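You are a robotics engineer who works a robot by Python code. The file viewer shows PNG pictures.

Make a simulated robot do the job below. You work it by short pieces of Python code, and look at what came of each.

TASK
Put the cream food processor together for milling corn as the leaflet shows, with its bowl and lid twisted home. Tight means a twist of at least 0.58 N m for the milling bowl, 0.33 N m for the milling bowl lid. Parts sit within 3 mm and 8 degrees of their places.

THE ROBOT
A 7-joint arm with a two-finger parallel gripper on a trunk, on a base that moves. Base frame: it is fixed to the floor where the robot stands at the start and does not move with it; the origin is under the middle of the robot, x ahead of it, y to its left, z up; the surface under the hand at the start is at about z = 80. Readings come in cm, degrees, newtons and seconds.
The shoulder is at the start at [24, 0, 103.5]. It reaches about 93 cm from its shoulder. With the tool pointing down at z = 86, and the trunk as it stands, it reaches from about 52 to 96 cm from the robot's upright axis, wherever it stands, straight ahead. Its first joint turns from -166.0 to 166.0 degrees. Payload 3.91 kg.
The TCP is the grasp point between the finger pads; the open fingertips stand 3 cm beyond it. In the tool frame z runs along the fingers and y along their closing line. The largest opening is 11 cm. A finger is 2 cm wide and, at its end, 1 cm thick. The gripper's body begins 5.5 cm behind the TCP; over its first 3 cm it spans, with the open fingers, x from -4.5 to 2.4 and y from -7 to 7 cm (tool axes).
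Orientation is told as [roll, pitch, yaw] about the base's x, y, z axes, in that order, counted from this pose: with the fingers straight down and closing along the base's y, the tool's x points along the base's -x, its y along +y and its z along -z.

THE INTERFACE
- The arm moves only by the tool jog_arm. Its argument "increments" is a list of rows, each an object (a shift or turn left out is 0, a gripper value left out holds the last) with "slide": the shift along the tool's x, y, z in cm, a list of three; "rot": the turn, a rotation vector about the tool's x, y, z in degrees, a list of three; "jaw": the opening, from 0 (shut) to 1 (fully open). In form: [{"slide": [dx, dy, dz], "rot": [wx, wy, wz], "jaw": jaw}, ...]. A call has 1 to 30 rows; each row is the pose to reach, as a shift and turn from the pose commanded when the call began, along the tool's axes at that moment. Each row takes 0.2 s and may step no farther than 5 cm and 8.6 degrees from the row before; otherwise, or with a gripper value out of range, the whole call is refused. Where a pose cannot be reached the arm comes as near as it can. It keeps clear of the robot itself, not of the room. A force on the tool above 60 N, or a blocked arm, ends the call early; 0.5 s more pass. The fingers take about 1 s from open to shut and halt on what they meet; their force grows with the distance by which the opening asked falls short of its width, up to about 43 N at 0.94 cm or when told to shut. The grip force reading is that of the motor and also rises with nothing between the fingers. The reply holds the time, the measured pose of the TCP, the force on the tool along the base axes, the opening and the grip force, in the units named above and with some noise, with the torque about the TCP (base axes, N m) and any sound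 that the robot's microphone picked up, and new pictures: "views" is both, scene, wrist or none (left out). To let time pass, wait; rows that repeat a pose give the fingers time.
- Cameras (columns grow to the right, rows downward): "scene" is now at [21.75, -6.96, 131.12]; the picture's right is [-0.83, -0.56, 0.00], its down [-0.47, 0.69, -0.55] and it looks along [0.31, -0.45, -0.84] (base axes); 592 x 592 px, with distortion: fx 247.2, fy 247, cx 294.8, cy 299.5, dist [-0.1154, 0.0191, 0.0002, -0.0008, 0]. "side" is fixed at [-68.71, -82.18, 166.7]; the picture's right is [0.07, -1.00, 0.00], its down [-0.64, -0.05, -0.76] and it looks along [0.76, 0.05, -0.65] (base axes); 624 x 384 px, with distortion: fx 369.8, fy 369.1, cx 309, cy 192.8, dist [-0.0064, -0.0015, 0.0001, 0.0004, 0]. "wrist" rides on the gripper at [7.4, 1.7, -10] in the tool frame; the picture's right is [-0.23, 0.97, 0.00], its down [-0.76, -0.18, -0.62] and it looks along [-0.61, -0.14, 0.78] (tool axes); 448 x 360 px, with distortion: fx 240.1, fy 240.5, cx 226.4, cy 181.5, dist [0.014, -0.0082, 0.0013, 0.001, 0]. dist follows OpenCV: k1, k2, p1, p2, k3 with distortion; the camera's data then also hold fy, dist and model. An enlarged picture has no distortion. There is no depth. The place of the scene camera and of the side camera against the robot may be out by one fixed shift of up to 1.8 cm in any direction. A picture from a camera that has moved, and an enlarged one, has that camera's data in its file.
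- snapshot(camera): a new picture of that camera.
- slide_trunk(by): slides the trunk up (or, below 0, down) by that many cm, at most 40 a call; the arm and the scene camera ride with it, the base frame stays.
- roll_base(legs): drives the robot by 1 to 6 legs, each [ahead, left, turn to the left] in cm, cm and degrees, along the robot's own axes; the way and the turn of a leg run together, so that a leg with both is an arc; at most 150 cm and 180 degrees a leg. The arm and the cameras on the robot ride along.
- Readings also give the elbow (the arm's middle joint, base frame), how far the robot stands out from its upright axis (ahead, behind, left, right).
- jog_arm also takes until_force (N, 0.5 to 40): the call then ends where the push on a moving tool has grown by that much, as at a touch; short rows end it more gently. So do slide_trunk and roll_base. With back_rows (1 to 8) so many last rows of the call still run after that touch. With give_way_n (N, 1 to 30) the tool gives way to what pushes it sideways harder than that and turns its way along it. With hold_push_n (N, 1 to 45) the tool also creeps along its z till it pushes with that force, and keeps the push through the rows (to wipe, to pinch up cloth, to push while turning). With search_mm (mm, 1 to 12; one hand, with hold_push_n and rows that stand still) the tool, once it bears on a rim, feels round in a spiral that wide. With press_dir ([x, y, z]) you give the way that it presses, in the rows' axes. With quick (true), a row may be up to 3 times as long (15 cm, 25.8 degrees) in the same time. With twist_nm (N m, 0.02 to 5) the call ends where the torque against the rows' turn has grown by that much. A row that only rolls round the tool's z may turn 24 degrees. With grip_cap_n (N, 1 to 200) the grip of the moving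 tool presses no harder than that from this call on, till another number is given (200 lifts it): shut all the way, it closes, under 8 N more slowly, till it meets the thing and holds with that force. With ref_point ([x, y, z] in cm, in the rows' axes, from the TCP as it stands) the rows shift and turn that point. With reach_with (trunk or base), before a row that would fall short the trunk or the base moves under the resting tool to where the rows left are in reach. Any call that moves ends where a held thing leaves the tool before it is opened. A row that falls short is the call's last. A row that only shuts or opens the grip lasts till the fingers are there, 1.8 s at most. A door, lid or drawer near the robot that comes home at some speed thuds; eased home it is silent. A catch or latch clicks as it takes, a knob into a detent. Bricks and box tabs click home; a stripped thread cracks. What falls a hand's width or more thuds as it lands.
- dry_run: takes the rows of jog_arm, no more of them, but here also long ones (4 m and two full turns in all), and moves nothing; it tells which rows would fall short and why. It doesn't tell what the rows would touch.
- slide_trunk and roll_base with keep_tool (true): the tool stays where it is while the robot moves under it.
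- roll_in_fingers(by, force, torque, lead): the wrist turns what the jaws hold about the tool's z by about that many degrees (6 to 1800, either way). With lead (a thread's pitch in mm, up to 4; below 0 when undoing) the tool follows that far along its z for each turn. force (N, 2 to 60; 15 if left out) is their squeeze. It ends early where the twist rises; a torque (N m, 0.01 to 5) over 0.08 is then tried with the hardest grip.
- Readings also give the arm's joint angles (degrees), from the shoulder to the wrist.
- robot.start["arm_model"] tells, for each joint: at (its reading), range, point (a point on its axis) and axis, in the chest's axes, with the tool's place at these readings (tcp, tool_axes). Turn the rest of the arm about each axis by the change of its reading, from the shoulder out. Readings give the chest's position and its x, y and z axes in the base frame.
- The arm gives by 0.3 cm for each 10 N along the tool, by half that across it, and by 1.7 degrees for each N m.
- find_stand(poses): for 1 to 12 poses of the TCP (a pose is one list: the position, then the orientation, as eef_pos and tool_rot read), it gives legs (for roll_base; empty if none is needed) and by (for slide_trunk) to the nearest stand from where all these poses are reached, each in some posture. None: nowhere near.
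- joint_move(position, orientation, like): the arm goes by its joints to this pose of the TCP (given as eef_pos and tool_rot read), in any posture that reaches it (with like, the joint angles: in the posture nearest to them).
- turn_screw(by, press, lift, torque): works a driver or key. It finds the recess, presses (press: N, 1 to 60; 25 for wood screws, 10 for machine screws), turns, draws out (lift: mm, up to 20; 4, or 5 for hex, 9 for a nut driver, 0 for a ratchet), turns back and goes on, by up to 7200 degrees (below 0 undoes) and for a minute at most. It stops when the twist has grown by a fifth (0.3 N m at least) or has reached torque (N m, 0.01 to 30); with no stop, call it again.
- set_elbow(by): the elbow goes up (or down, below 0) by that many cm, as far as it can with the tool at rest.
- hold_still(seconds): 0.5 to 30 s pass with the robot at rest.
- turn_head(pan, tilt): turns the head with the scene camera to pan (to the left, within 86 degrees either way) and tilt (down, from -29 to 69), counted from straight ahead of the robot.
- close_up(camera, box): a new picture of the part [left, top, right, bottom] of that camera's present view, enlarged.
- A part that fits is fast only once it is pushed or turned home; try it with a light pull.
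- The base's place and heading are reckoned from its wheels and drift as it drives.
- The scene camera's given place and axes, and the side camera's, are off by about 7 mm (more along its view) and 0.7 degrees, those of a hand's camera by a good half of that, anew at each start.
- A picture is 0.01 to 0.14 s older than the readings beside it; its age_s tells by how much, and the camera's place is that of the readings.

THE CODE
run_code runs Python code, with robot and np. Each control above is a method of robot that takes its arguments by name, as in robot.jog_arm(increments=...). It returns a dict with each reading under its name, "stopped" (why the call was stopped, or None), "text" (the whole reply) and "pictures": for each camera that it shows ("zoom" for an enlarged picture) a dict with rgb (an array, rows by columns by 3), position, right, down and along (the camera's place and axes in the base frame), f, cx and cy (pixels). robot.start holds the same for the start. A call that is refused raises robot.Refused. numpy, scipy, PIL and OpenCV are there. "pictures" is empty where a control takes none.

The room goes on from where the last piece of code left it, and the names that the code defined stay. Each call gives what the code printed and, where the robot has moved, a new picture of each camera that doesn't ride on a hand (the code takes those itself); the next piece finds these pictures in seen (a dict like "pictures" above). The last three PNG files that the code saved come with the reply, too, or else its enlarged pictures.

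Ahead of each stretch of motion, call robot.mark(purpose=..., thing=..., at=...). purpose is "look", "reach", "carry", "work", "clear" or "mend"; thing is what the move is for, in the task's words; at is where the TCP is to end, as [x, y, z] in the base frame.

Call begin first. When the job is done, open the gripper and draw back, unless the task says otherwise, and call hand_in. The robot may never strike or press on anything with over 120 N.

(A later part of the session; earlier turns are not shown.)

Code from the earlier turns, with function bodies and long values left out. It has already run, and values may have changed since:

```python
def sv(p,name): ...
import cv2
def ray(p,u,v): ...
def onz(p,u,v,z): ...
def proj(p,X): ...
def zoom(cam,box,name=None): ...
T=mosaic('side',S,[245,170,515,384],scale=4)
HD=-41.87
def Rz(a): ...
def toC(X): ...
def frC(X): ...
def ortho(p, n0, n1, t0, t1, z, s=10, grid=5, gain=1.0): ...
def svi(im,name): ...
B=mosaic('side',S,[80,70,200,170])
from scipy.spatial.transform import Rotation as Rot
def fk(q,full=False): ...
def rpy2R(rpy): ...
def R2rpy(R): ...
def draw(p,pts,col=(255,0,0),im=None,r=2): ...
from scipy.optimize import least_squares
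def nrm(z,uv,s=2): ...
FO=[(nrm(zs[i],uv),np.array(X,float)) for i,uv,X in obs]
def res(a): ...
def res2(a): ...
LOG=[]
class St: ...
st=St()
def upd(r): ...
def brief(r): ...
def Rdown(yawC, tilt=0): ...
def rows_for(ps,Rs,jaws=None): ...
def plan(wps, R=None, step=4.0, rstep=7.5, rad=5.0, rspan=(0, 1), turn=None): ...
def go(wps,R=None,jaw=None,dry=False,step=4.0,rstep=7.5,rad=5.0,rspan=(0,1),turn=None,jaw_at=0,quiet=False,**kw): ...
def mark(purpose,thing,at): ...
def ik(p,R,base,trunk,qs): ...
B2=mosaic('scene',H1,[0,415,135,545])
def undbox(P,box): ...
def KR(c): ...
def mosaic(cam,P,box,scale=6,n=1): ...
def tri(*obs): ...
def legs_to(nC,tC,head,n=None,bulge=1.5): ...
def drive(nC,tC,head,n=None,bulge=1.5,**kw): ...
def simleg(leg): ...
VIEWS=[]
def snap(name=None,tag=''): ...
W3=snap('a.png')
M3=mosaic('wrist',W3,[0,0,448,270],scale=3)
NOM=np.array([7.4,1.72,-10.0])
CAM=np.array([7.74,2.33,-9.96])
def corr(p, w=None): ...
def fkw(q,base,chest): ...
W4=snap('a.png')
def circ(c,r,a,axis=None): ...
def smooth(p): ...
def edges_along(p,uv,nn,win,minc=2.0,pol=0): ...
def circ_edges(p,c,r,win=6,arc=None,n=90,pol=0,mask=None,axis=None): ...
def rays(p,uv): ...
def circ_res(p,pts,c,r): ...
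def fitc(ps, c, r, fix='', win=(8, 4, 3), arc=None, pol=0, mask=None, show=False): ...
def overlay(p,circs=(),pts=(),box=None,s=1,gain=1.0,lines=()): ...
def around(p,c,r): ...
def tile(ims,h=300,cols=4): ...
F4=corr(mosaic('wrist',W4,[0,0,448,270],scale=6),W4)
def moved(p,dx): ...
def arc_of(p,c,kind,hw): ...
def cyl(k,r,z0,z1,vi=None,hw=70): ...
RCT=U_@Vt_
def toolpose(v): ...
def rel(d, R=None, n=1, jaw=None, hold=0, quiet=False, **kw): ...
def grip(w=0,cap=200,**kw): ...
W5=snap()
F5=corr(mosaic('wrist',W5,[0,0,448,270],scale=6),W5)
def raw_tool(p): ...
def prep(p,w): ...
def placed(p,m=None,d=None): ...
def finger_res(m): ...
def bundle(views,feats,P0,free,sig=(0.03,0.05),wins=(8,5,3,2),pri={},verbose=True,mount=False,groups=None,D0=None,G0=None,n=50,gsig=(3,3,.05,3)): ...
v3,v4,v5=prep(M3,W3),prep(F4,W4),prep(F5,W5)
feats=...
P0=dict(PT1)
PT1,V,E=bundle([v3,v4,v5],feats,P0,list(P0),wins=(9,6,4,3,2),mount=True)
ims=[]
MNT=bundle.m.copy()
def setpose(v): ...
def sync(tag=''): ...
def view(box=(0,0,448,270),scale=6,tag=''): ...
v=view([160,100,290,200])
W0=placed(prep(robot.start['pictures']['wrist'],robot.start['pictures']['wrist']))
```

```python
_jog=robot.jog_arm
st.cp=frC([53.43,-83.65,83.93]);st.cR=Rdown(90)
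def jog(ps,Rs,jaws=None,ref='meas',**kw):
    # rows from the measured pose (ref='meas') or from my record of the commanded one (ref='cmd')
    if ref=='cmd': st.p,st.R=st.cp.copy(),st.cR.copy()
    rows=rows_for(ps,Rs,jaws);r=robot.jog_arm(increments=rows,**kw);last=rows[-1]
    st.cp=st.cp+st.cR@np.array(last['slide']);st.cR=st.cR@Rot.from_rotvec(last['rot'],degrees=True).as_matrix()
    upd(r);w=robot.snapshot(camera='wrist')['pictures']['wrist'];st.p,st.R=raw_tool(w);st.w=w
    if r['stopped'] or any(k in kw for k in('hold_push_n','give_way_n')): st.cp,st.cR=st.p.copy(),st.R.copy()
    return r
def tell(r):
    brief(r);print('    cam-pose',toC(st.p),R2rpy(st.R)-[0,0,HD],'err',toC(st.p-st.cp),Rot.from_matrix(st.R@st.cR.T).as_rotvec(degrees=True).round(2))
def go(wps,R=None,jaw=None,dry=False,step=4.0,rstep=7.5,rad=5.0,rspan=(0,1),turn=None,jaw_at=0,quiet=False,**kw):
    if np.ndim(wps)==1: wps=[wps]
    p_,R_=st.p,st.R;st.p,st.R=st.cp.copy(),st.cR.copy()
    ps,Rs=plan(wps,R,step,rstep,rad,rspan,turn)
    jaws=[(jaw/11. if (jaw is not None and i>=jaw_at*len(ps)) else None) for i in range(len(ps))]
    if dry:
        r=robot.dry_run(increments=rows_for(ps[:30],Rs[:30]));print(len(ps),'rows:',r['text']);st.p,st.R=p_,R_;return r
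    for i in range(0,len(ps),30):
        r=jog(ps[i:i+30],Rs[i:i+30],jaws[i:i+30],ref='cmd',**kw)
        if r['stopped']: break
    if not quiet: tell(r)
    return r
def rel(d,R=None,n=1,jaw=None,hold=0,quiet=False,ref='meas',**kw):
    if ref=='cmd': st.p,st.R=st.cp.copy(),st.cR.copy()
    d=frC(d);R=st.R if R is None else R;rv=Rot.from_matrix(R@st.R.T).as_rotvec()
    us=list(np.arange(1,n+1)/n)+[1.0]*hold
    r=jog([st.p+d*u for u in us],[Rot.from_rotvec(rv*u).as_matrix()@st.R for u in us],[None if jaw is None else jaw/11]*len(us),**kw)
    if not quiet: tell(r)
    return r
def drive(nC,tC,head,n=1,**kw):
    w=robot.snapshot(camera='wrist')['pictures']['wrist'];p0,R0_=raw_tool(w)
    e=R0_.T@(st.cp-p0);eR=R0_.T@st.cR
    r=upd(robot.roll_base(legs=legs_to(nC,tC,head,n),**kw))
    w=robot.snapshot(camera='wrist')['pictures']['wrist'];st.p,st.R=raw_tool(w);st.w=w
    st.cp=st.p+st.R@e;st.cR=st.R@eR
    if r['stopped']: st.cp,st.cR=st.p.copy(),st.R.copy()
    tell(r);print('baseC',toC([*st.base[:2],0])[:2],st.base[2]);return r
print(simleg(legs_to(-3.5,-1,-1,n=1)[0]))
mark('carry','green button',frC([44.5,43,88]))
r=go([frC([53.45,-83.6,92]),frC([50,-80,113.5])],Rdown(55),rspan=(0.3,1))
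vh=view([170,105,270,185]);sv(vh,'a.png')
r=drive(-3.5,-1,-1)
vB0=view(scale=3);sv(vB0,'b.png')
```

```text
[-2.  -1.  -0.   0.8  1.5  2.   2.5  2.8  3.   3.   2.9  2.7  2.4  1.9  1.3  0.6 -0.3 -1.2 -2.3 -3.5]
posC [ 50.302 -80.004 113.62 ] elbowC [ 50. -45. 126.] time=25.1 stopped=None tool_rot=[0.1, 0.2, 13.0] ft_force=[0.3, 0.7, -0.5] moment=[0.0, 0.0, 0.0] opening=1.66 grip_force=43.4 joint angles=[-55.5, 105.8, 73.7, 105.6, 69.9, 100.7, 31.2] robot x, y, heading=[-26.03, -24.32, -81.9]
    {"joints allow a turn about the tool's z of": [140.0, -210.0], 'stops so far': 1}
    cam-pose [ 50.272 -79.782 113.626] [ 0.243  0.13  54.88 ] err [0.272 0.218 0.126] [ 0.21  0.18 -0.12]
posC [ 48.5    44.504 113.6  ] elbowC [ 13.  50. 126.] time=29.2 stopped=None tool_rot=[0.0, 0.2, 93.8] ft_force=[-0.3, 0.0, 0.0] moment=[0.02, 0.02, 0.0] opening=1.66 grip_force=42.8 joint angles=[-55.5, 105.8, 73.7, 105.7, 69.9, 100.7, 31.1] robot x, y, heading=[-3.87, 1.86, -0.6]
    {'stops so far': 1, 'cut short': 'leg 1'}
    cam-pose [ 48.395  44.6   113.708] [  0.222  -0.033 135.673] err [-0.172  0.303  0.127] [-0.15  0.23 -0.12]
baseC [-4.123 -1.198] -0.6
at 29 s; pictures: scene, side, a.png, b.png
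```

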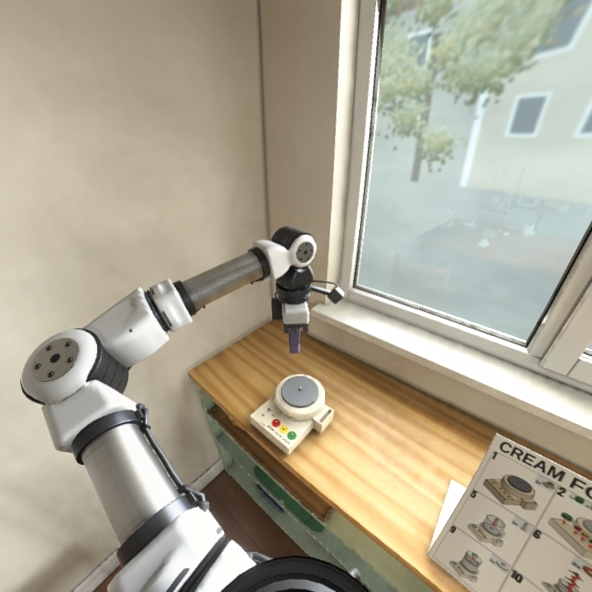

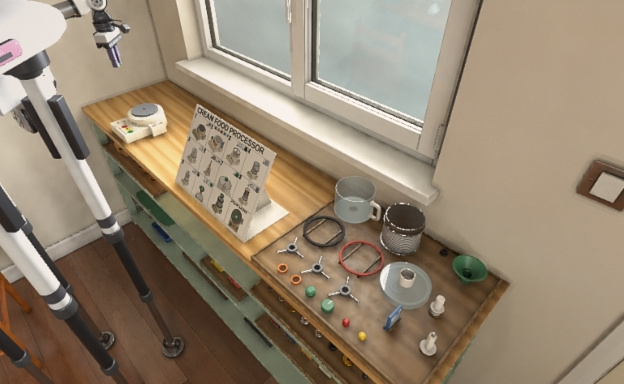

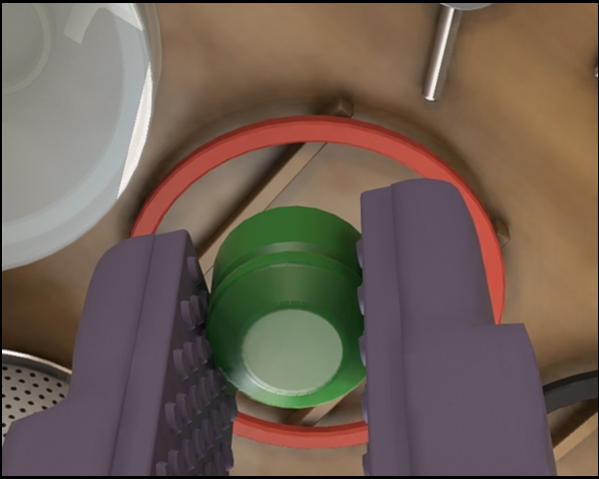

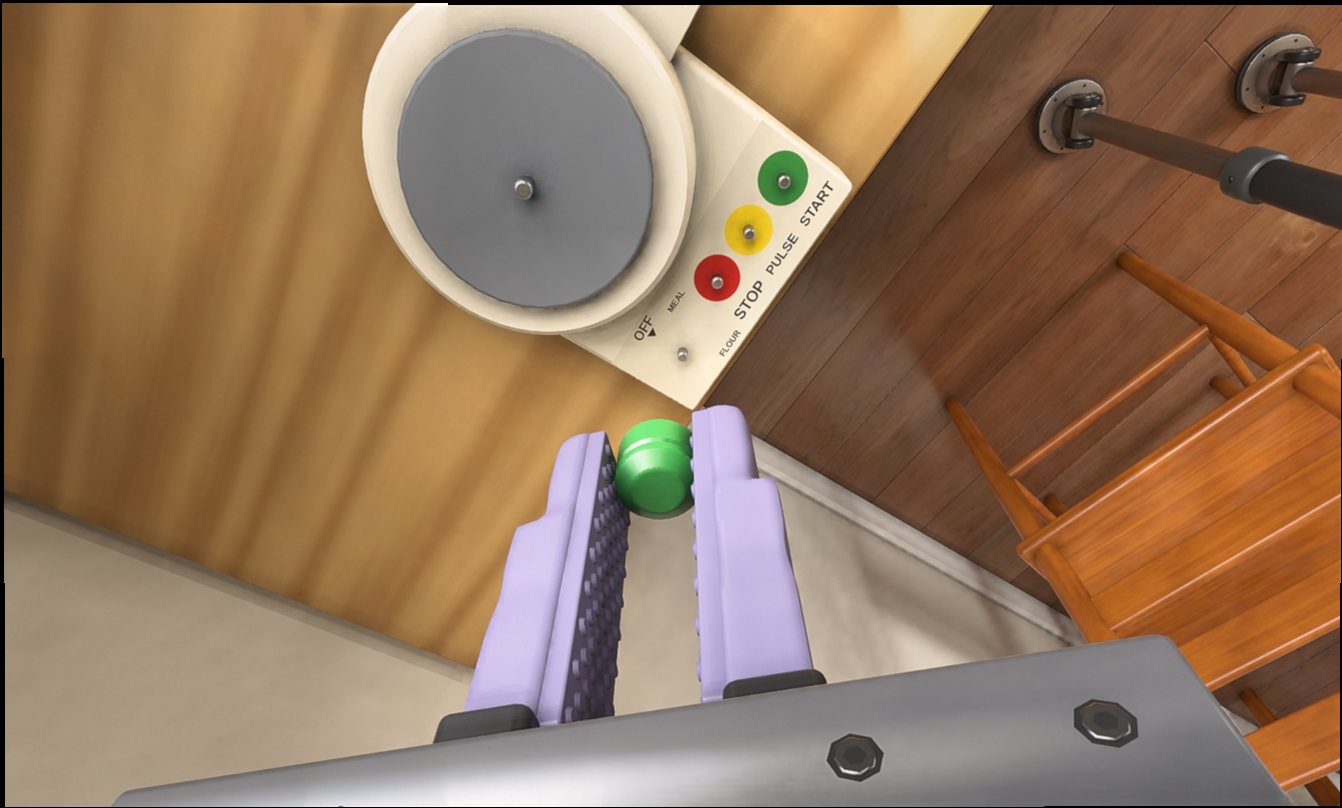

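```python
print(r['text'])
H2=seen['scene'];HB=mosaic('scene',H2,[240,360,345,462]);sv(HB,'a.png')
print('chair feet',toC(onz(vB0,1122,255,0)),toC(onz(vB0,952,402,0)),'robot foot',toC(onz(vB0,1068,117,1)),toC(onz(vB0,1272,72,1)))
vB0=view(scale=6)
svi(ortho(vB0,38,68,30,62,85,s=25,grid=5),'b.png')
```

```text
time: 29.2
eef_pos: [65.82, 0.77, 113.6]
tool_rot: [0.0, 0.2, 93.8]
ft_force: [-0.3, 0.0, 0.0]
moment: [0.02, 0.02, 0.0]
opening: 1.66
grip_force: 42.8
joint angles: [-55.5, 105.8, 73.7, 105.7, 69.9, 100.7, 31.1]
elbow: [43.08, 27.94, 125.91]
trunk travel left (down, up): [-66.9, 1.3]
robot x, y, heading: [-3.87, 1.86, -0.6]
stands out: [75.2, 34.0, 34.0, 34.0]
chest position: [10.38, 1.81, 115.39]
chest axes: [[0.9999, -0.0139, -0.0001], [0.0139, 0.9999, 0.0004], [0.0001, -0.0004, 1.0]]
head pan, tilt: [0.0, 30.0]
stops so far: 1
cut short: leg 1
chair feet [-30.589  28.234   0.   ] [-26.773  62.973   0.   ] robot foot [-5.93  20.176  1.   ] [-26.016   0.483   1.   ]
at 29 s; pictures: a.png, b.png
```

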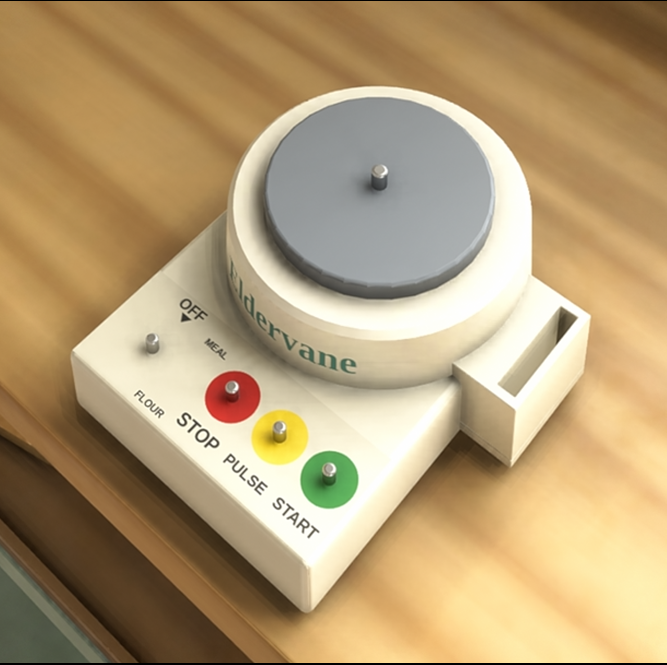

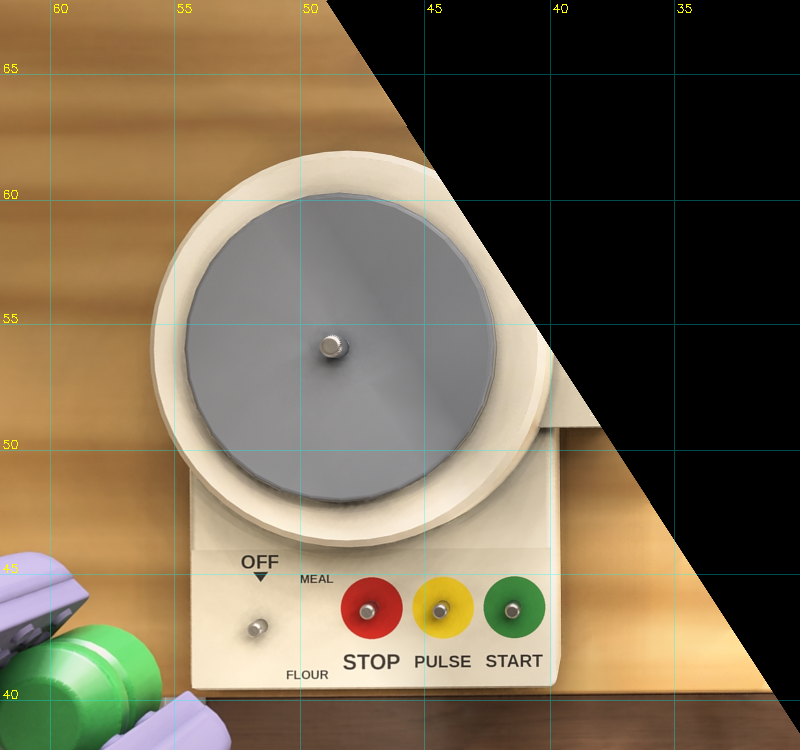

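```python
for nme,a,b in (('shaft',(379,171),(1048,374)),('green stem',(329,468),(1570,364)),('green disc',(329,481),(1566,356)),('knob stem',(152,339),(1365,710))):
    X,e=tri((HB,a),(vB0,b));print(nme,toC(X),e)
r=go([frC([43.7,41.3,95])],Rdown(90))
vB1=view();svi(overlay(vB1,s=0.5),'a.png')
```

```text
shaft [53.752 47.016 91.816] [0.35, 0.35]
green stem [43.899 41.495 87.124] [0.25, 0.25]
green disc [43.88  41.494 86.228] [0.24, 0.24]
knob stem [43.168 51.433 86.761] [0.34, 0.34]
posC [43.645 41.456 94.88 ] elbowC [  9.  51. 115.] time=31.4 stopped=None tool_rot=[-0.3, 0.4, 48.3] ft_force=[-0.9, -0.1, 0.0] moment=[0.01, 0.0, -0.03] opening=1.66 grip_force=42.4 joint angles=[-63.3, 89.7, 89.7, 124.3, 89.7, 90.1, 69.9] robot x, y, heading=[-3.87, 1.88, -0.6]
    {"joints allow a turn about the tool's z of": [100.0, -240.0], 'stops so far': 1}
    cam-pose [43.596 41.664 94.99 ] [-0.093  0.331 90.272] err [-0.104  0.364 -0.01 ] [-0.31  0.15  0.27]
at 31 s; pictures: scene, side, a.png
```

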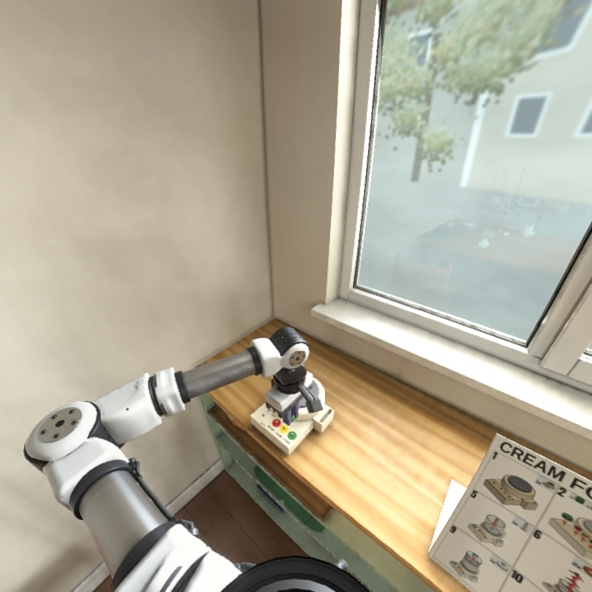

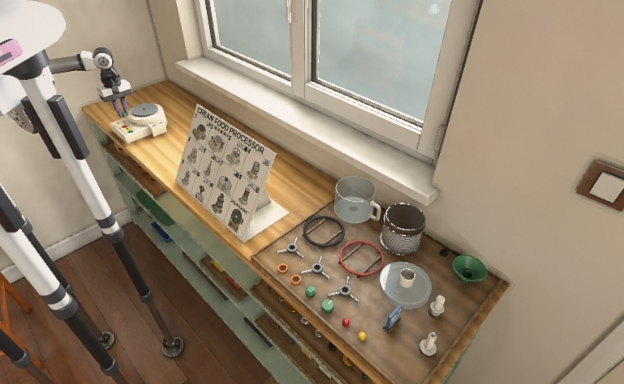

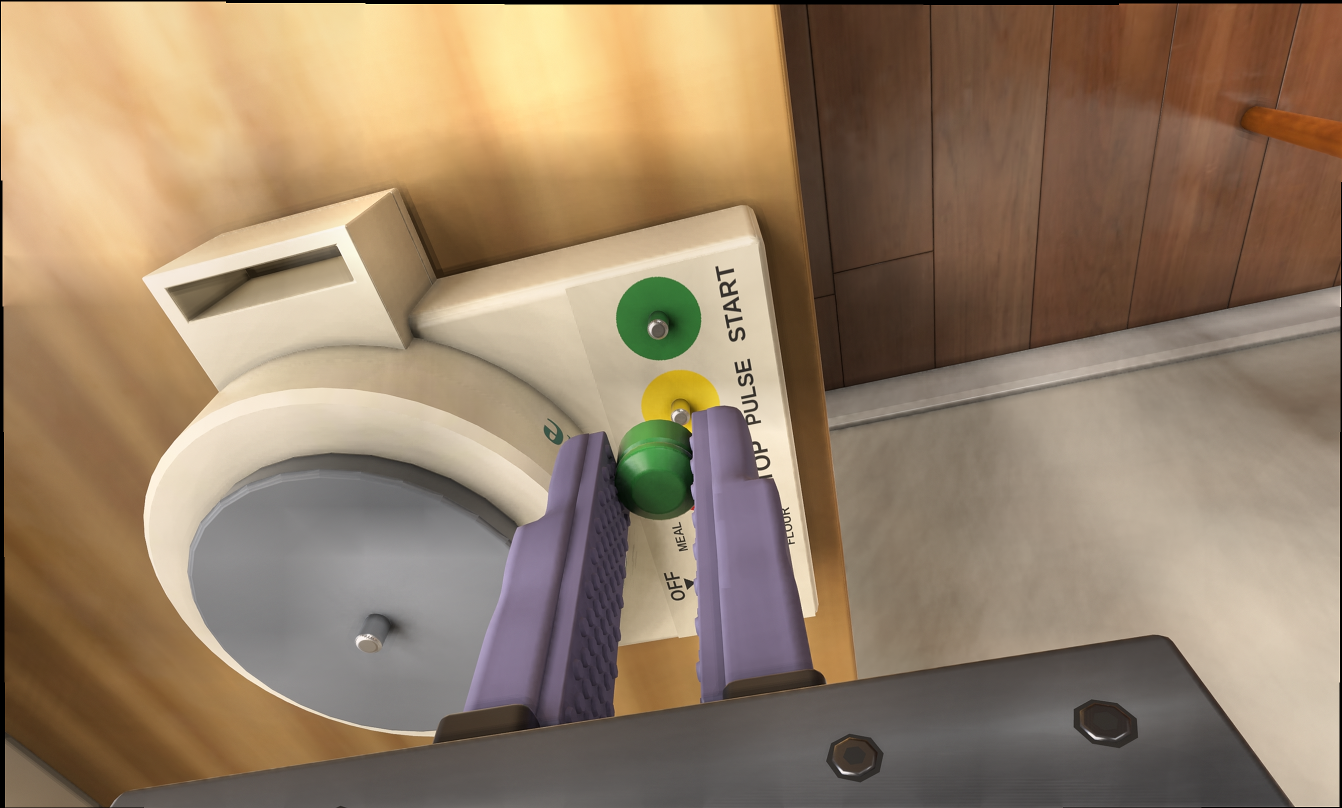

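```python
for nme,a,b in (('shaft',(1048,375),(738,1285)),('green stem',(1570,364),(1315,656)),('green disc',(1566,356),(1317,637)),('yellow stem',(1498,467),(1360,836)),('off tip',(1302,676),(1390,1168)),('slot box corner',(1353,122),(812,698))):
    X,e=tri((vB0,a),(vB1,b));print(nme,toC(X),e)
svi(tile([overlay(vB0,box=[1400,260,1700,560],s=2),overlay(vB1,box=[1180,530,1480,890],s=2),overlay(vB0,box=[980,300,1120,440],s=4),overlay(vB1,box=[660,1190,830,1340],s=4)],600,2),'a.png')
```

```text
shaft [53.964 47.245 89.829] [0.02, 0.02]
green stem [43.667 41.369 85.41 ] [0.09, 0.09]
green disc [43.672 41.372 84.652] [0.07, 0.07]
yellow stem [43.686 44.283 85.318] [0.05, 0.05]
off tip [44.78  52.104 84.108] [0.1, 0.1]
slot box corner [50.688 40.185 85.819] [0.03, 0.03]
at 31 s; pictures: a.png
```

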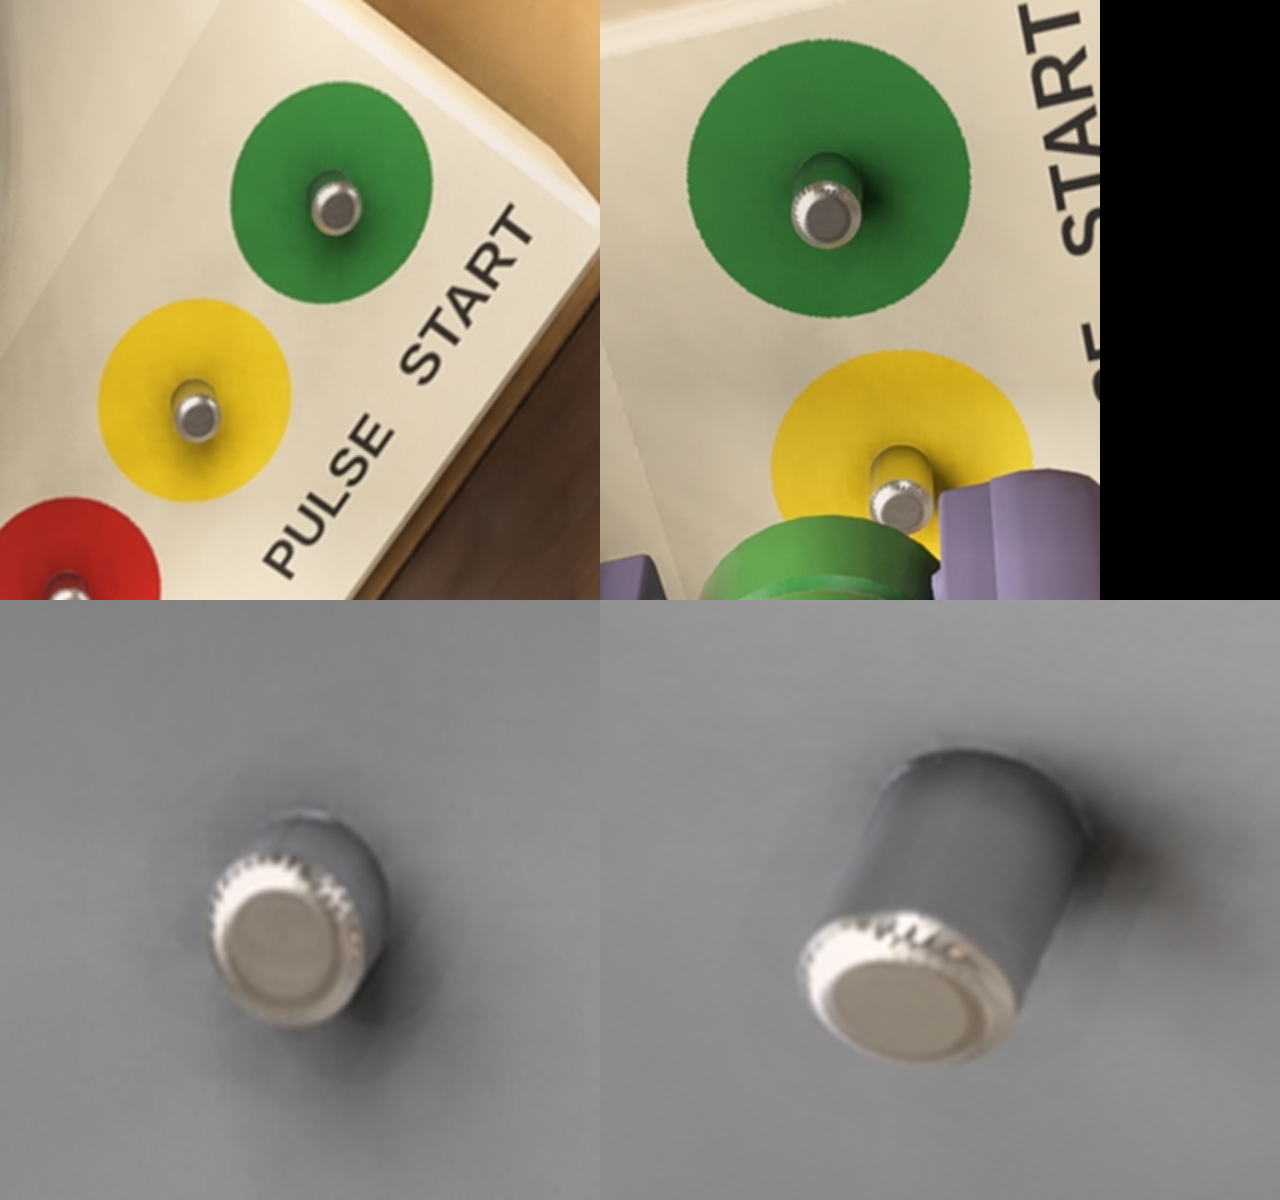

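```python
def toolpts(v,X): return np.asarray(X,float)@v['tR'].T+v['tp']
def mk_mask(v,extra=(),op=None):
    op=v['open'] if op is None else op;H,W=v['rgb'].shape[:2];m=np.zeros((H,W),np.uint8)
    def hull(X):
        uv=proj(v,toolpts(v,X));cv2.fillConvexPoly(m,cv2.convexHull(np.clip(uv,-2e4,2e4).astype(np.int32)),1)
    for s in(1,-1):
        y0=op/2-0.12
        hull([[x,s*y,z] for x in(-1.08,1.08) for y in(y0,y0+1.25) for z in(3.1,0)])
        hull([[x,s*y,z] for x in(-1.1,1.1) for y,z in((y0,1.2),(y0+1.6,1.2),(y0,-5),(y0+2.2,-5))])
        hull([[x,s*y,z] for x in(-1.4,1.5) for y in(y0,y0+2.6) for z in(-4.6,-6)])
    hull([[x,y,z] for x in(-3,1.9) for y in(-7,7) for z in(-5.0,-7)])
    for X in extra: hull(X)
    w0=dict(v);uv=np.array([[-50,296-9],[500,198-9],[500,400],[-50,400]],float)
    uv=(uv-[226.4,181.5])/240.1*v['f']+[v['cx'],v['cy']];cv2.fillConvexPoly(m,uv.astype(np.int32),1)
    m|=(v['rgb'].sum(-1)==0).astype(np.uint8);m=cv2.dilate(m,np.ones((7,7),np.uint8))
    v['_m']=m;v['mask']=lambda pts,m=m:m[np.clip(pts[:,1].astype(int),0,H-1),np.clip(pts[:,0].astype(int),0,W-1)]==0
    return v
def cylpts(r,z0,z1,c=(0,0)): return np.vstack([circ([c[0],c[1],z],r,np.arange(0,360,20)) for z in(z0,z1)])
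def loc(P,a,b,z):
    return frC(np.array([P['n0'],P['t0'],0])+Rz(P['yaw'])@np.array([a,b,z]))
def pc(a,b,z,r,kind='all',hw=80,vi=None,pol=0):
    g=lambda P,k:P[k] if isinstance(k,str) else k
    return (lambda P:(loc(P,g(P,a),g(P,b),g(P,z)),g(P,r)),kind,hw,vi,pol)
PB=dict(n0=53.96,t0=47.25,yaw=0,ad=-10.28,bg=-5.88,by=-2.95,br=0,rd=1.24,zp=84.6,rs=.3,zs=85.25,ak=-11,bk=4.6,rsh=.39,zsh=89.7,rp=5.6,zpl=88.7,zh=88.0,rh=7.2,zh2=87.9)
def base_feats(which='gyrkspH'):
    F=[]
    for k,b in (('g','bg'),('y','by'),('r','br')):
        if k in which: F+=[pc('ad',b,'zp','rd'),pc('ad',b,'zs','rs','far',100)]
    if 'k' in which: F+=[pc('ak','bk','zs','rs','far',100)]
    if 's' in which: F+=[pc(0,0,'zsh','rsh','far',100)]
    if 'p' in which: F+=[pc(0,0,'zpl','rp','far',60,None,1),pc(0,0,'zh','rp','near',60,None,1)]
    if 'H' in which: F+=[pc(0,0,'zh2','rh','far',50,None,-1)]
    return F
for v in (vB0,vB1): mk_mask(v,[cylpts(1.0,1.4,3.1)])
svi(tile([overlay(v,[f[0](PB) for f in base_feats()],s=0.5) for v in (vB0,vB1)],700,1),'a.png')
svi((vB1['rgb']*(1-0.5*vB1['_m'][...,None])).astype(np.uint8)[::2,::2],'b.png')
```

```text
at 31 s; pictures: a.png, b.png
```

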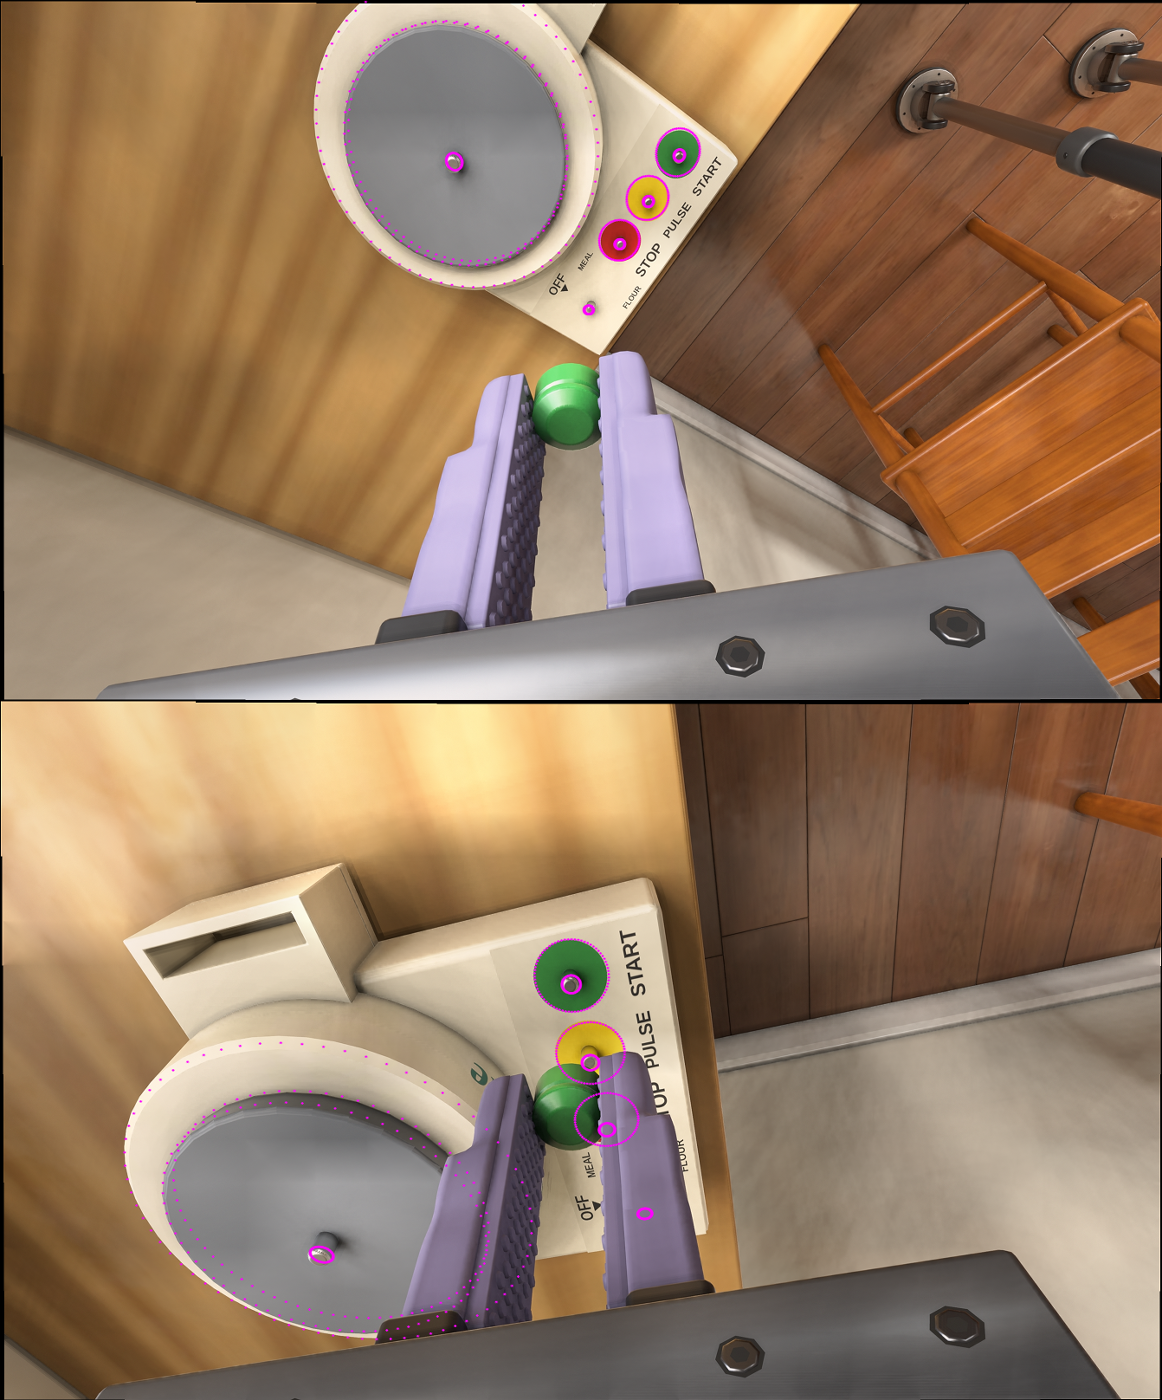

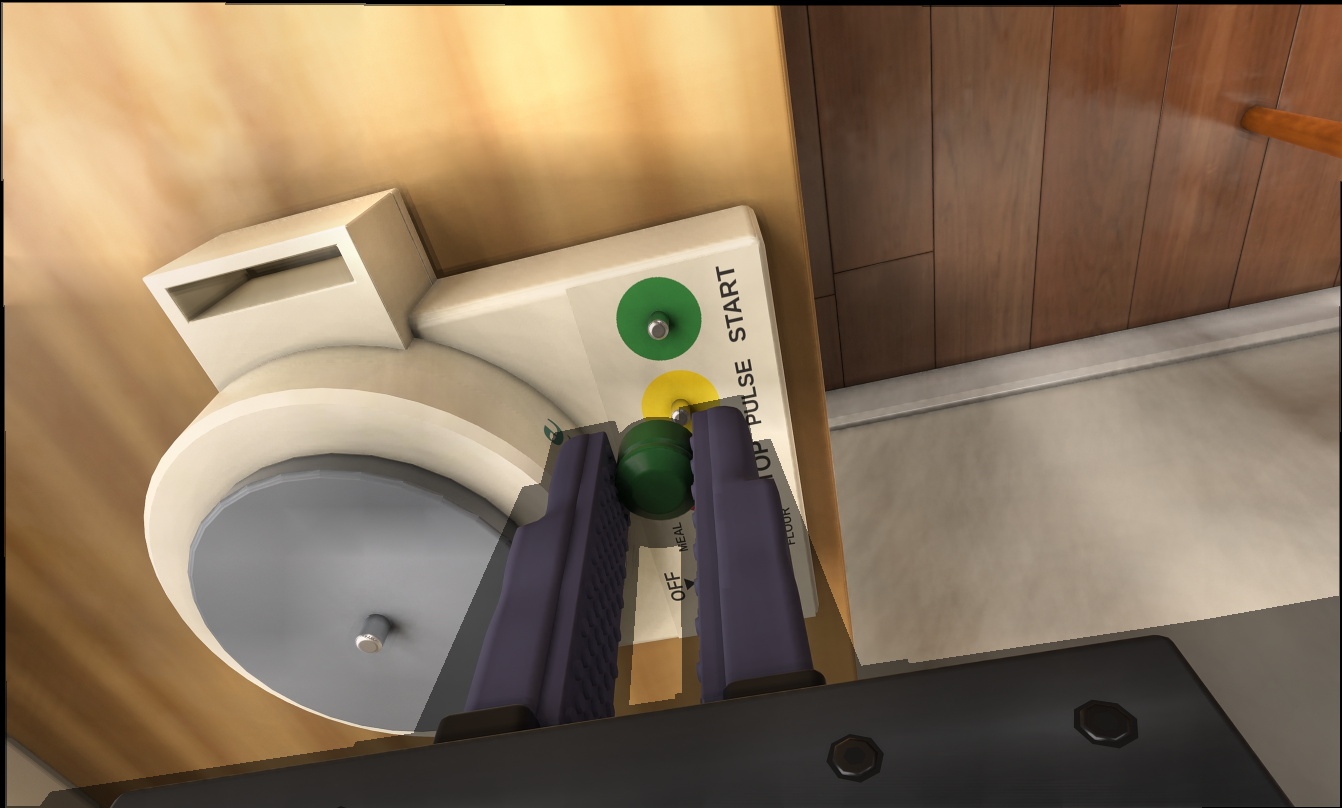

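```python
PB.update(rp=5.5,zpl=88.8,zh=88.1,rh=7.3,zh2=87.8,bk=4.5)
free=[k for k in PB if k not in('br',)]
PB1,V,E=bundle([vB0,vB1],base_feats(),PB,free,wins=(10,6,4,3,2))
svi(tile([overlay(V[i],[f[0](PB1) for f in base_feats()],[e for _,j,e in E if j==i],box=b) for i,b in ((0,[680,0,1750,850]),(1,[250,450,1650,1500]))],850,1),'a.png')
def intool(v):
    # the picture in a frame fixed to the tool: x = tool x, y = -tool y, z = -tool z (up)
    Fm=np.diag([1.,-1,-1]);q={k:v[k] for k in('rgb','f','cx','cy')}
    q['position']=Fm@MNT[:3];A=Rot.from_rotvec(np.radians(MNT[3:])).as_matrix()@RCT@Fm
    q['right'],q['down'],q['along']=A
    if '_s' in v: q['_s']=v['_s']
    return q
def fit_held(v,parts,c0,zfree=False,wins=(12,8,5,3),usemask=True,zsig=0.05):
    # parts: (r, height over the part's foot, kind, halfwidth[, pol]); c0: foot centre in tool axes
    q=intool(v);smooth(q);c=np.array(c0,float)*[1,-1,-1];z0=c[2]
    vv=mk_mask(dict(v)) if usemask else {'mask':None}
    for w in wins:
        E=[circ_edges(q,c+[0,0,pt[1]],pt[0],w*q['f']/1440,arc_of(q,c,pt[2],pt[3]),n=60,mask=vv['mask'],pol=pt[4] if len(pt)>4 else 0) for pt in parts]
        f=lambda x:np.concatenate([circ_res(q,e,x+[0,0,pt[1]],pt[0]) for e,pt in zip(E,parts) if len(e)]+[[(x[2]-z0)*(1e-3 if zfree else 30)]])
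        s=least_squares(f,c,loss='cauchy',f_scale=0.01);c=s.x
    cs=[(c+[0,0,pt[1]],pt[0]) for pt in parts]
    uv=np.vstack([proj(q,circ(a,b,np.arange(0,360,20))) for a,b in cs]);box=[*(uv.min(0)-25),*(uv.max(0)+25)]
    im=overlay(q,cs,[e for e in E if len(e)],box=box,s=max(1,min(3,700/(box[2]-box[0]))))
    print('held',c*[1,-1,-1],'med',np.median(np.abs(s.fun)).round(4),[len(e) for e in E])
    return c*[1,-1,-1],im
BTN=[(0.887,0,'near',70),(0.887,1.117,'far',70)]
vh['open']=1.66
h1,i1=fit_held(vh,BTN,[0,0,3.02]);h2,i2=fit_held(vh,BTN,[0,0,3.02],zfree=True);h3,i3=fit_held(vB1,BTN,[0,0,3.02])
svi(tile([i1,i2,i3],500),'b.png')
```

```text
{'n0': 54.025, 't0': 47.353, 'yaw': 0.515, 'ad': -10.38, 'bg': -5.791, 'by': -2.902, 'rd': 1.25, 'zp': 84.4, 'rs': 0.3, 'zs': 85.108, 'ak': -11.032, 'bk': 4.453, 'rsh': 0.378, 'zsh': 89.788, 'rp': 5.58, 'zpl': 88.765, 'zh': 87.912, 'rh': 7.122, 'zh2': 87.834} 
D [[0.04, -0.05, -0.03, -0.06, -0.06, 0.05], [-0.04, 0.05, 0.03, -0.01, 0.01, -0.04]] G [] mount  med 0.0052 831
held [0.118 0.031 3.02 ] med 0.0028 [39, 16]
held [-0.021 -0.018  3.287] med 0.0021 [39, 22]
held [0.119 0.031 3.02 ] med 0.0017 [38, 0]
at 31 s; pictures: a.png, b.png
```

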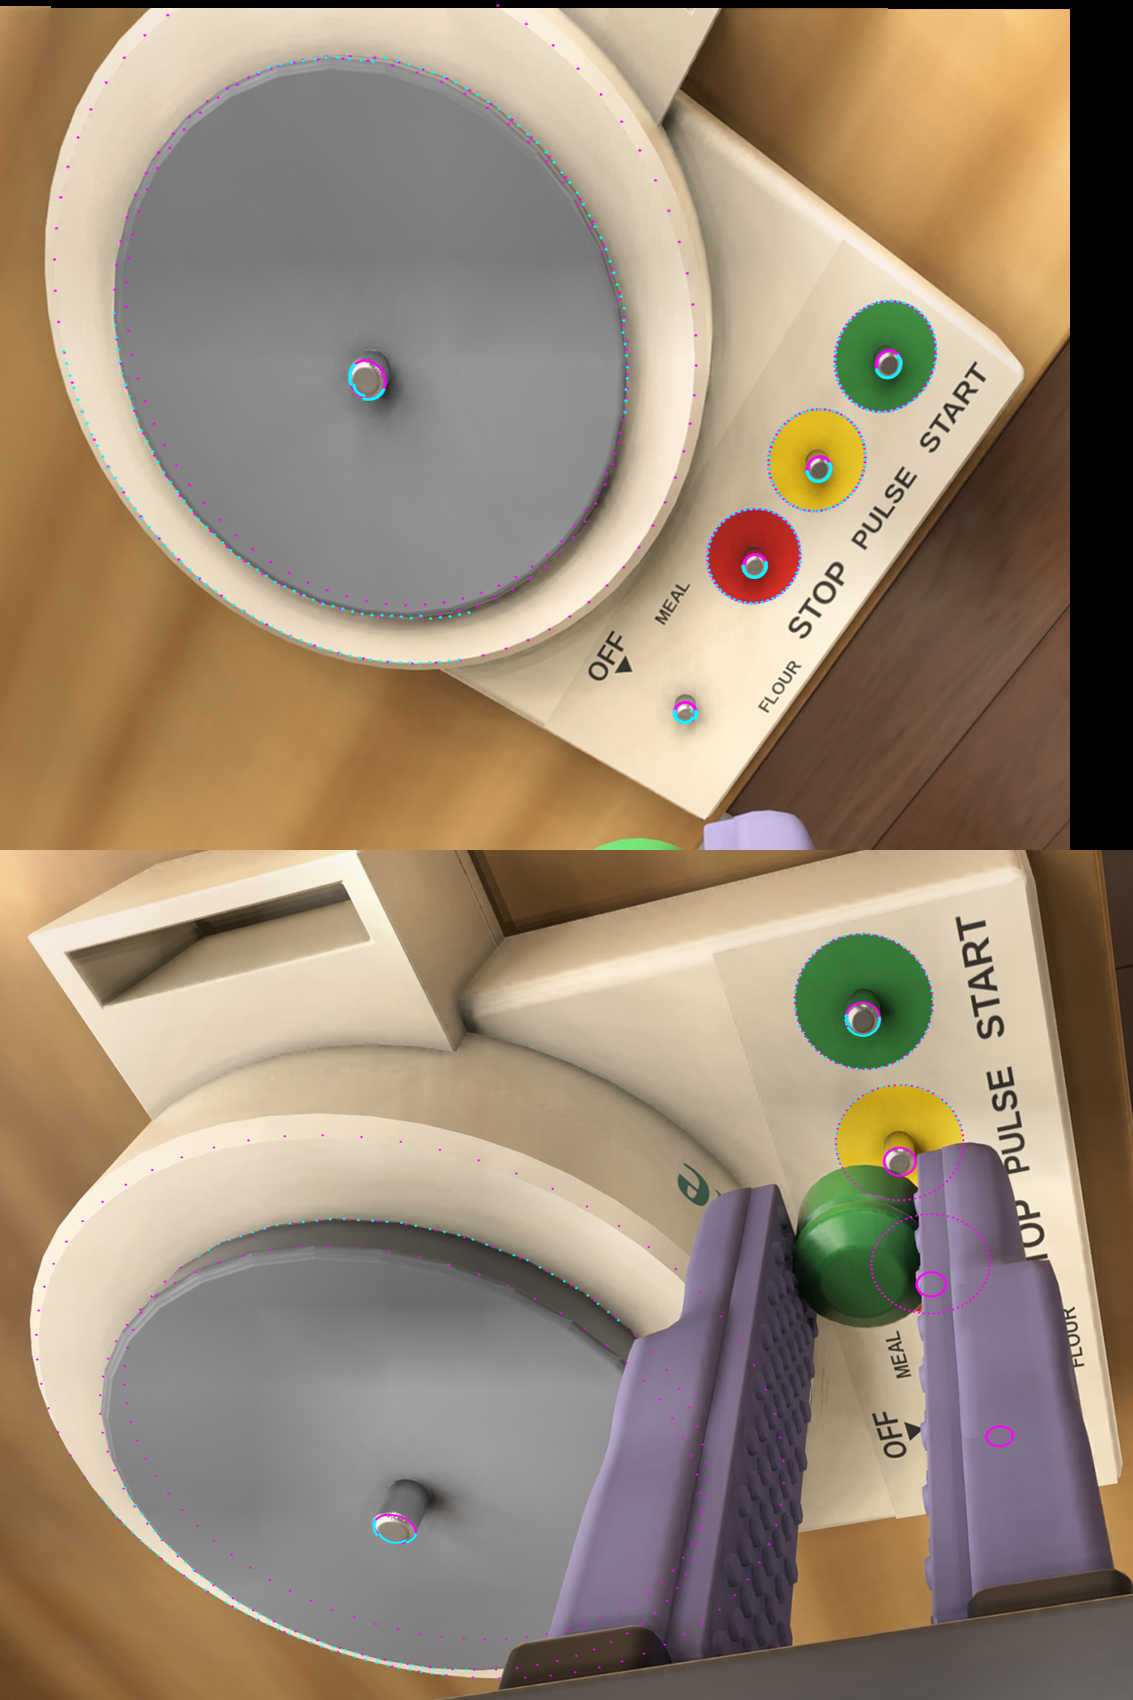

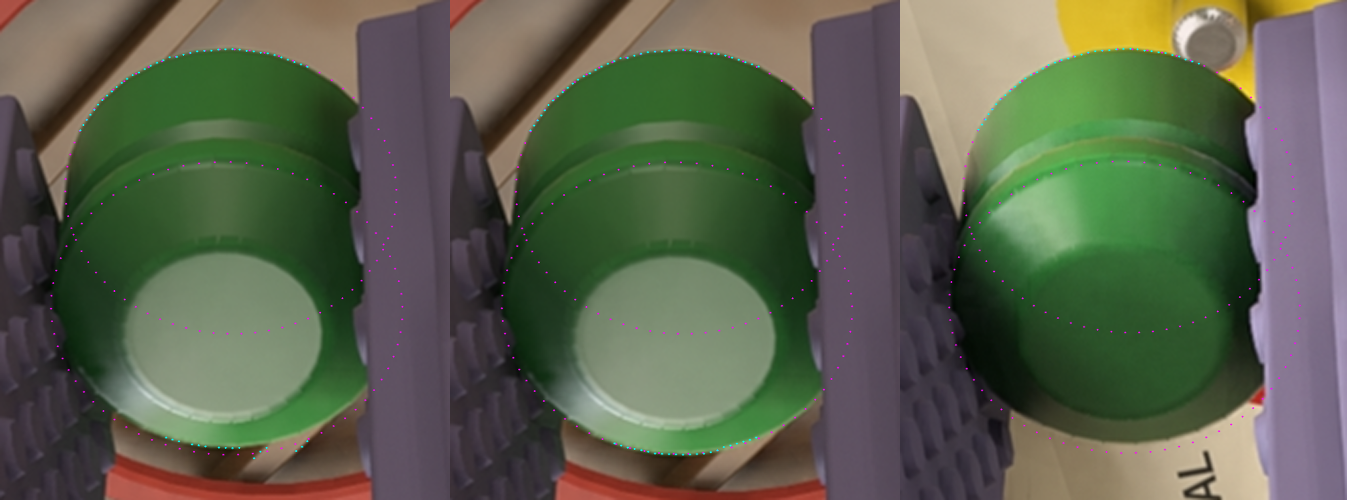

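```python
def undist(w):
    K=np.array([[w['f'],0,w['cx']],[0,w['fy'],w['cy']],[0,0,1]]);s=3
    K2=np.array([[w['f']*s,0,w['cx']*s],[0,w['f']*s,w['cy']*s],[0,0,1]])
    mx,my=cv2.initUndistortRectifyMap(K,np.asarray(w['dist']),None,K2,(448*s,360*s),cv2.CV_32FC1)
    q=dict(rgb=cv2.remap(w['rgb'],mx,my,cv2.INTER_CUBIC),f=w['f']*s,cx=w['cx']*s,cy=w['cy']*s,position=w['position'],right=w['right'],down=w['down'],along=w['along'])
    q=prep(q,w);q['open']=w.get('open',st.open);return placed(q)
fe=cyl('y','rb','zf','zb')+cyl('r','rb','zf','zb')
for i in (2,3):
    u=undist(VIEWS[i]);print(toC(u['tp']))
    _,Vv,_=bundle([u],fe,PT1,[],sig=(0.3,0.03),wins=(8,5,3));print(toC(Vv[0]['tp']))
_,Vv,_=bundle([v5],fe,PT1,[],sig=(0.3,0.03),wins=(8,5,3));print(toC(Vv[0]['tp']))
for l in LOG[-12:]:
    a,b=fkw(l['joint angles'],l['robot x, y, heading'],l['chest position']);print(l['time'],toC(l['eef_pos']),toC(a),l['chest position'])
```

```text
[ 53.514 -83.75   85.857]
{} 
D [[0.0, 0.05, 0.0, 0.0, -0.0, 0.0]] G [] mount  med 0.0072 200
[ 53.484 -83.712  85.861]
[ 53.642 -83.629  83.96 ]
{} 
D [[0.01, 0.11, 0.16, -0.01, 0.0, -0.02]] G [] mount  med 0.0086 200
[ 53.575 -83.544  84.117]
{} 
D [[0.0, -0.0, 0.04, 0.0, -0.0, 0.01]] G [] mount  med 0.0021 200
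[ 53.516 -83.751  85.899]
3.8 [ 50.999   1.758 115.18 ] [ 50.995   1.769 115.229] [13.9, -0.03, 115.44]
10.2 [ 48.877 -41.572 115.33 ] [ 48.931 -41.454 115.274] [6.9, -22.31, 115.43]
12.0 [ 48.877 -41.572 115.33 ] [ 48.931 -41.454 115.274] [6.9, -22.31, 115.43]
15.0 [  6.212 -85.709 115.24 ] [  5.949 -85.579 115.334] [-23.87, -38.17, 115.49]
18.0 [ 47.099 -81.854 104.26 ] [ 46.811 -82.199 104.252] [-23.88, -38.19, 115.49]
19.8 [ 53.184 -83.129  95.85 ] [ 53.049 -83.496  95.828] [-23.93, -38.32, 115.64]
21.0 [ 53.451 -83.816  85.66 ] [ 53.31  -84.198  85.668] [-23.93, -38.31, 115.64]
22.1 [ 53.658 -83.778  83.92 ] [ 53.402 -84.099  83.919] [-23.93, -38.32, 115.63]
22.8 [ 53.651 -83.785  83.92 ] [ 53.456 -84.09   83.976] [-23.93, -38.32, 115.63]
25.1 [ 50.302 -80.004 113.62 ] [ 49.96  -80.208 113.637] [-23.9, -38.16, 115.47]
29.2 [ 48.5    44.504 113.6  ] [ 48.331  44.605 113.537] [10.38, 1.81, 115.39]
31.4 [43.645 41.456 94.88 ] [43.498 41.757 95.041] [10.46, 1.95, 115.45]
at 31 s; pictures: none, as the robot has not moved
```

```python
def view(box=(0,0,448,270),scale=6,tag='',extra=()):
    w=snap(tag=tag);v=prep(mosaic('wrist',w,list(box),scale=scale),w);v['open']=st.open
    # mean of the two pose readings
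    v['tp']=0.6*v['tp']+0.4*np.array(st.r['eef_pos']);v['cp'],v['cR']=st.cp.copy(),st.cR.copy();v['base']=st.base.copy()
    v=placed(v);mk_mask(v,extra);return v
def move_from(v,p,R=None,via=None,**kw):
    # the picture v tells where the tool is; shift the commanded pose by what is missing
    R=v['tR'] if R is None else R;dR=R@v['tR'].T
    wps=[st.cp+(np.asarray(x)-v['tp']) for x in ([] if via is None else via)+[p]]
    return go(wps,dR@st.cR,**kw)
def locate(v,P,feats,wins=(14,8,5,3,2),free=('n0','t0','yaw'),sig=(0.1,0.1),**kw):
    P2,V,E=bundle([v],feats,P,list(free),sig=sig,wins=wins,**kw);v2=V[0];v2['E']=[e for _,_,e in E];return P2,v2
held=np.array([-0.02,-0.01,3.27])
R=Rdown(90+PB1['yaw']);tg=loc(PB1,PB1['ad'],PB1['bg'],86.0)-R@held
r=move_from(V[1],tg,R,step=2.5)
vB2=view(extra=[cylpts(0.95,1.7,3.3)])
F=[pc('ad','bg','zp','rd'),pc('ad','bg','zs','rs','near',100),pc(0,0,'zh','rp','near',60,None,1)]
P2,v2=locate(vB2,PB1,[F[0],F[2]],free=())
print(toC(v2['tp']),R2rpy(v2['tR'])-[0,0,HD],'want',toC(tg))
svi(overlay(v2,[f[0](P2) for f in base_feats()],v2['E'],box=[500,450,1700,1300]),'a.png')
```

```text
posC [43.69  41.241 89.28 ] elbowC [  9.  50. 112.] time=32.7 stopped=None tool_rot=[0.3, 0.0, 48.4] ft_force=[-0.6, -0.7, -0.7] moment=[0.0, 0.02, -0.01] opening=1.66 grip_force=42.4 joint angles=[-62.8, 84.7, 97.4, 123.7, 98.5, 87.0, 69.3] robot x, y, heading=[-3.87, 1.88, -0.6]
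    {"joints allow a turn about the tool's z of": [100.0, -250.0], 'stops so far': 1}
    cam-pose [43.709 41.237 89.251] [ 0.282  0.004 90.273] err [-0.14   0.163  0.006] [-0.14  0.38 -0.01]
{} 
D [[-0.02, 0.16, 0.06, 0.01, 0.0, -0.0]] G [] mount  med 0.0046 52
[43.577 41.345 89.322] [ 0.288 -0.002 90.269] want [43.688 41.448 89.27 ]
at 33 s; pictures: scene, side, a.png
```

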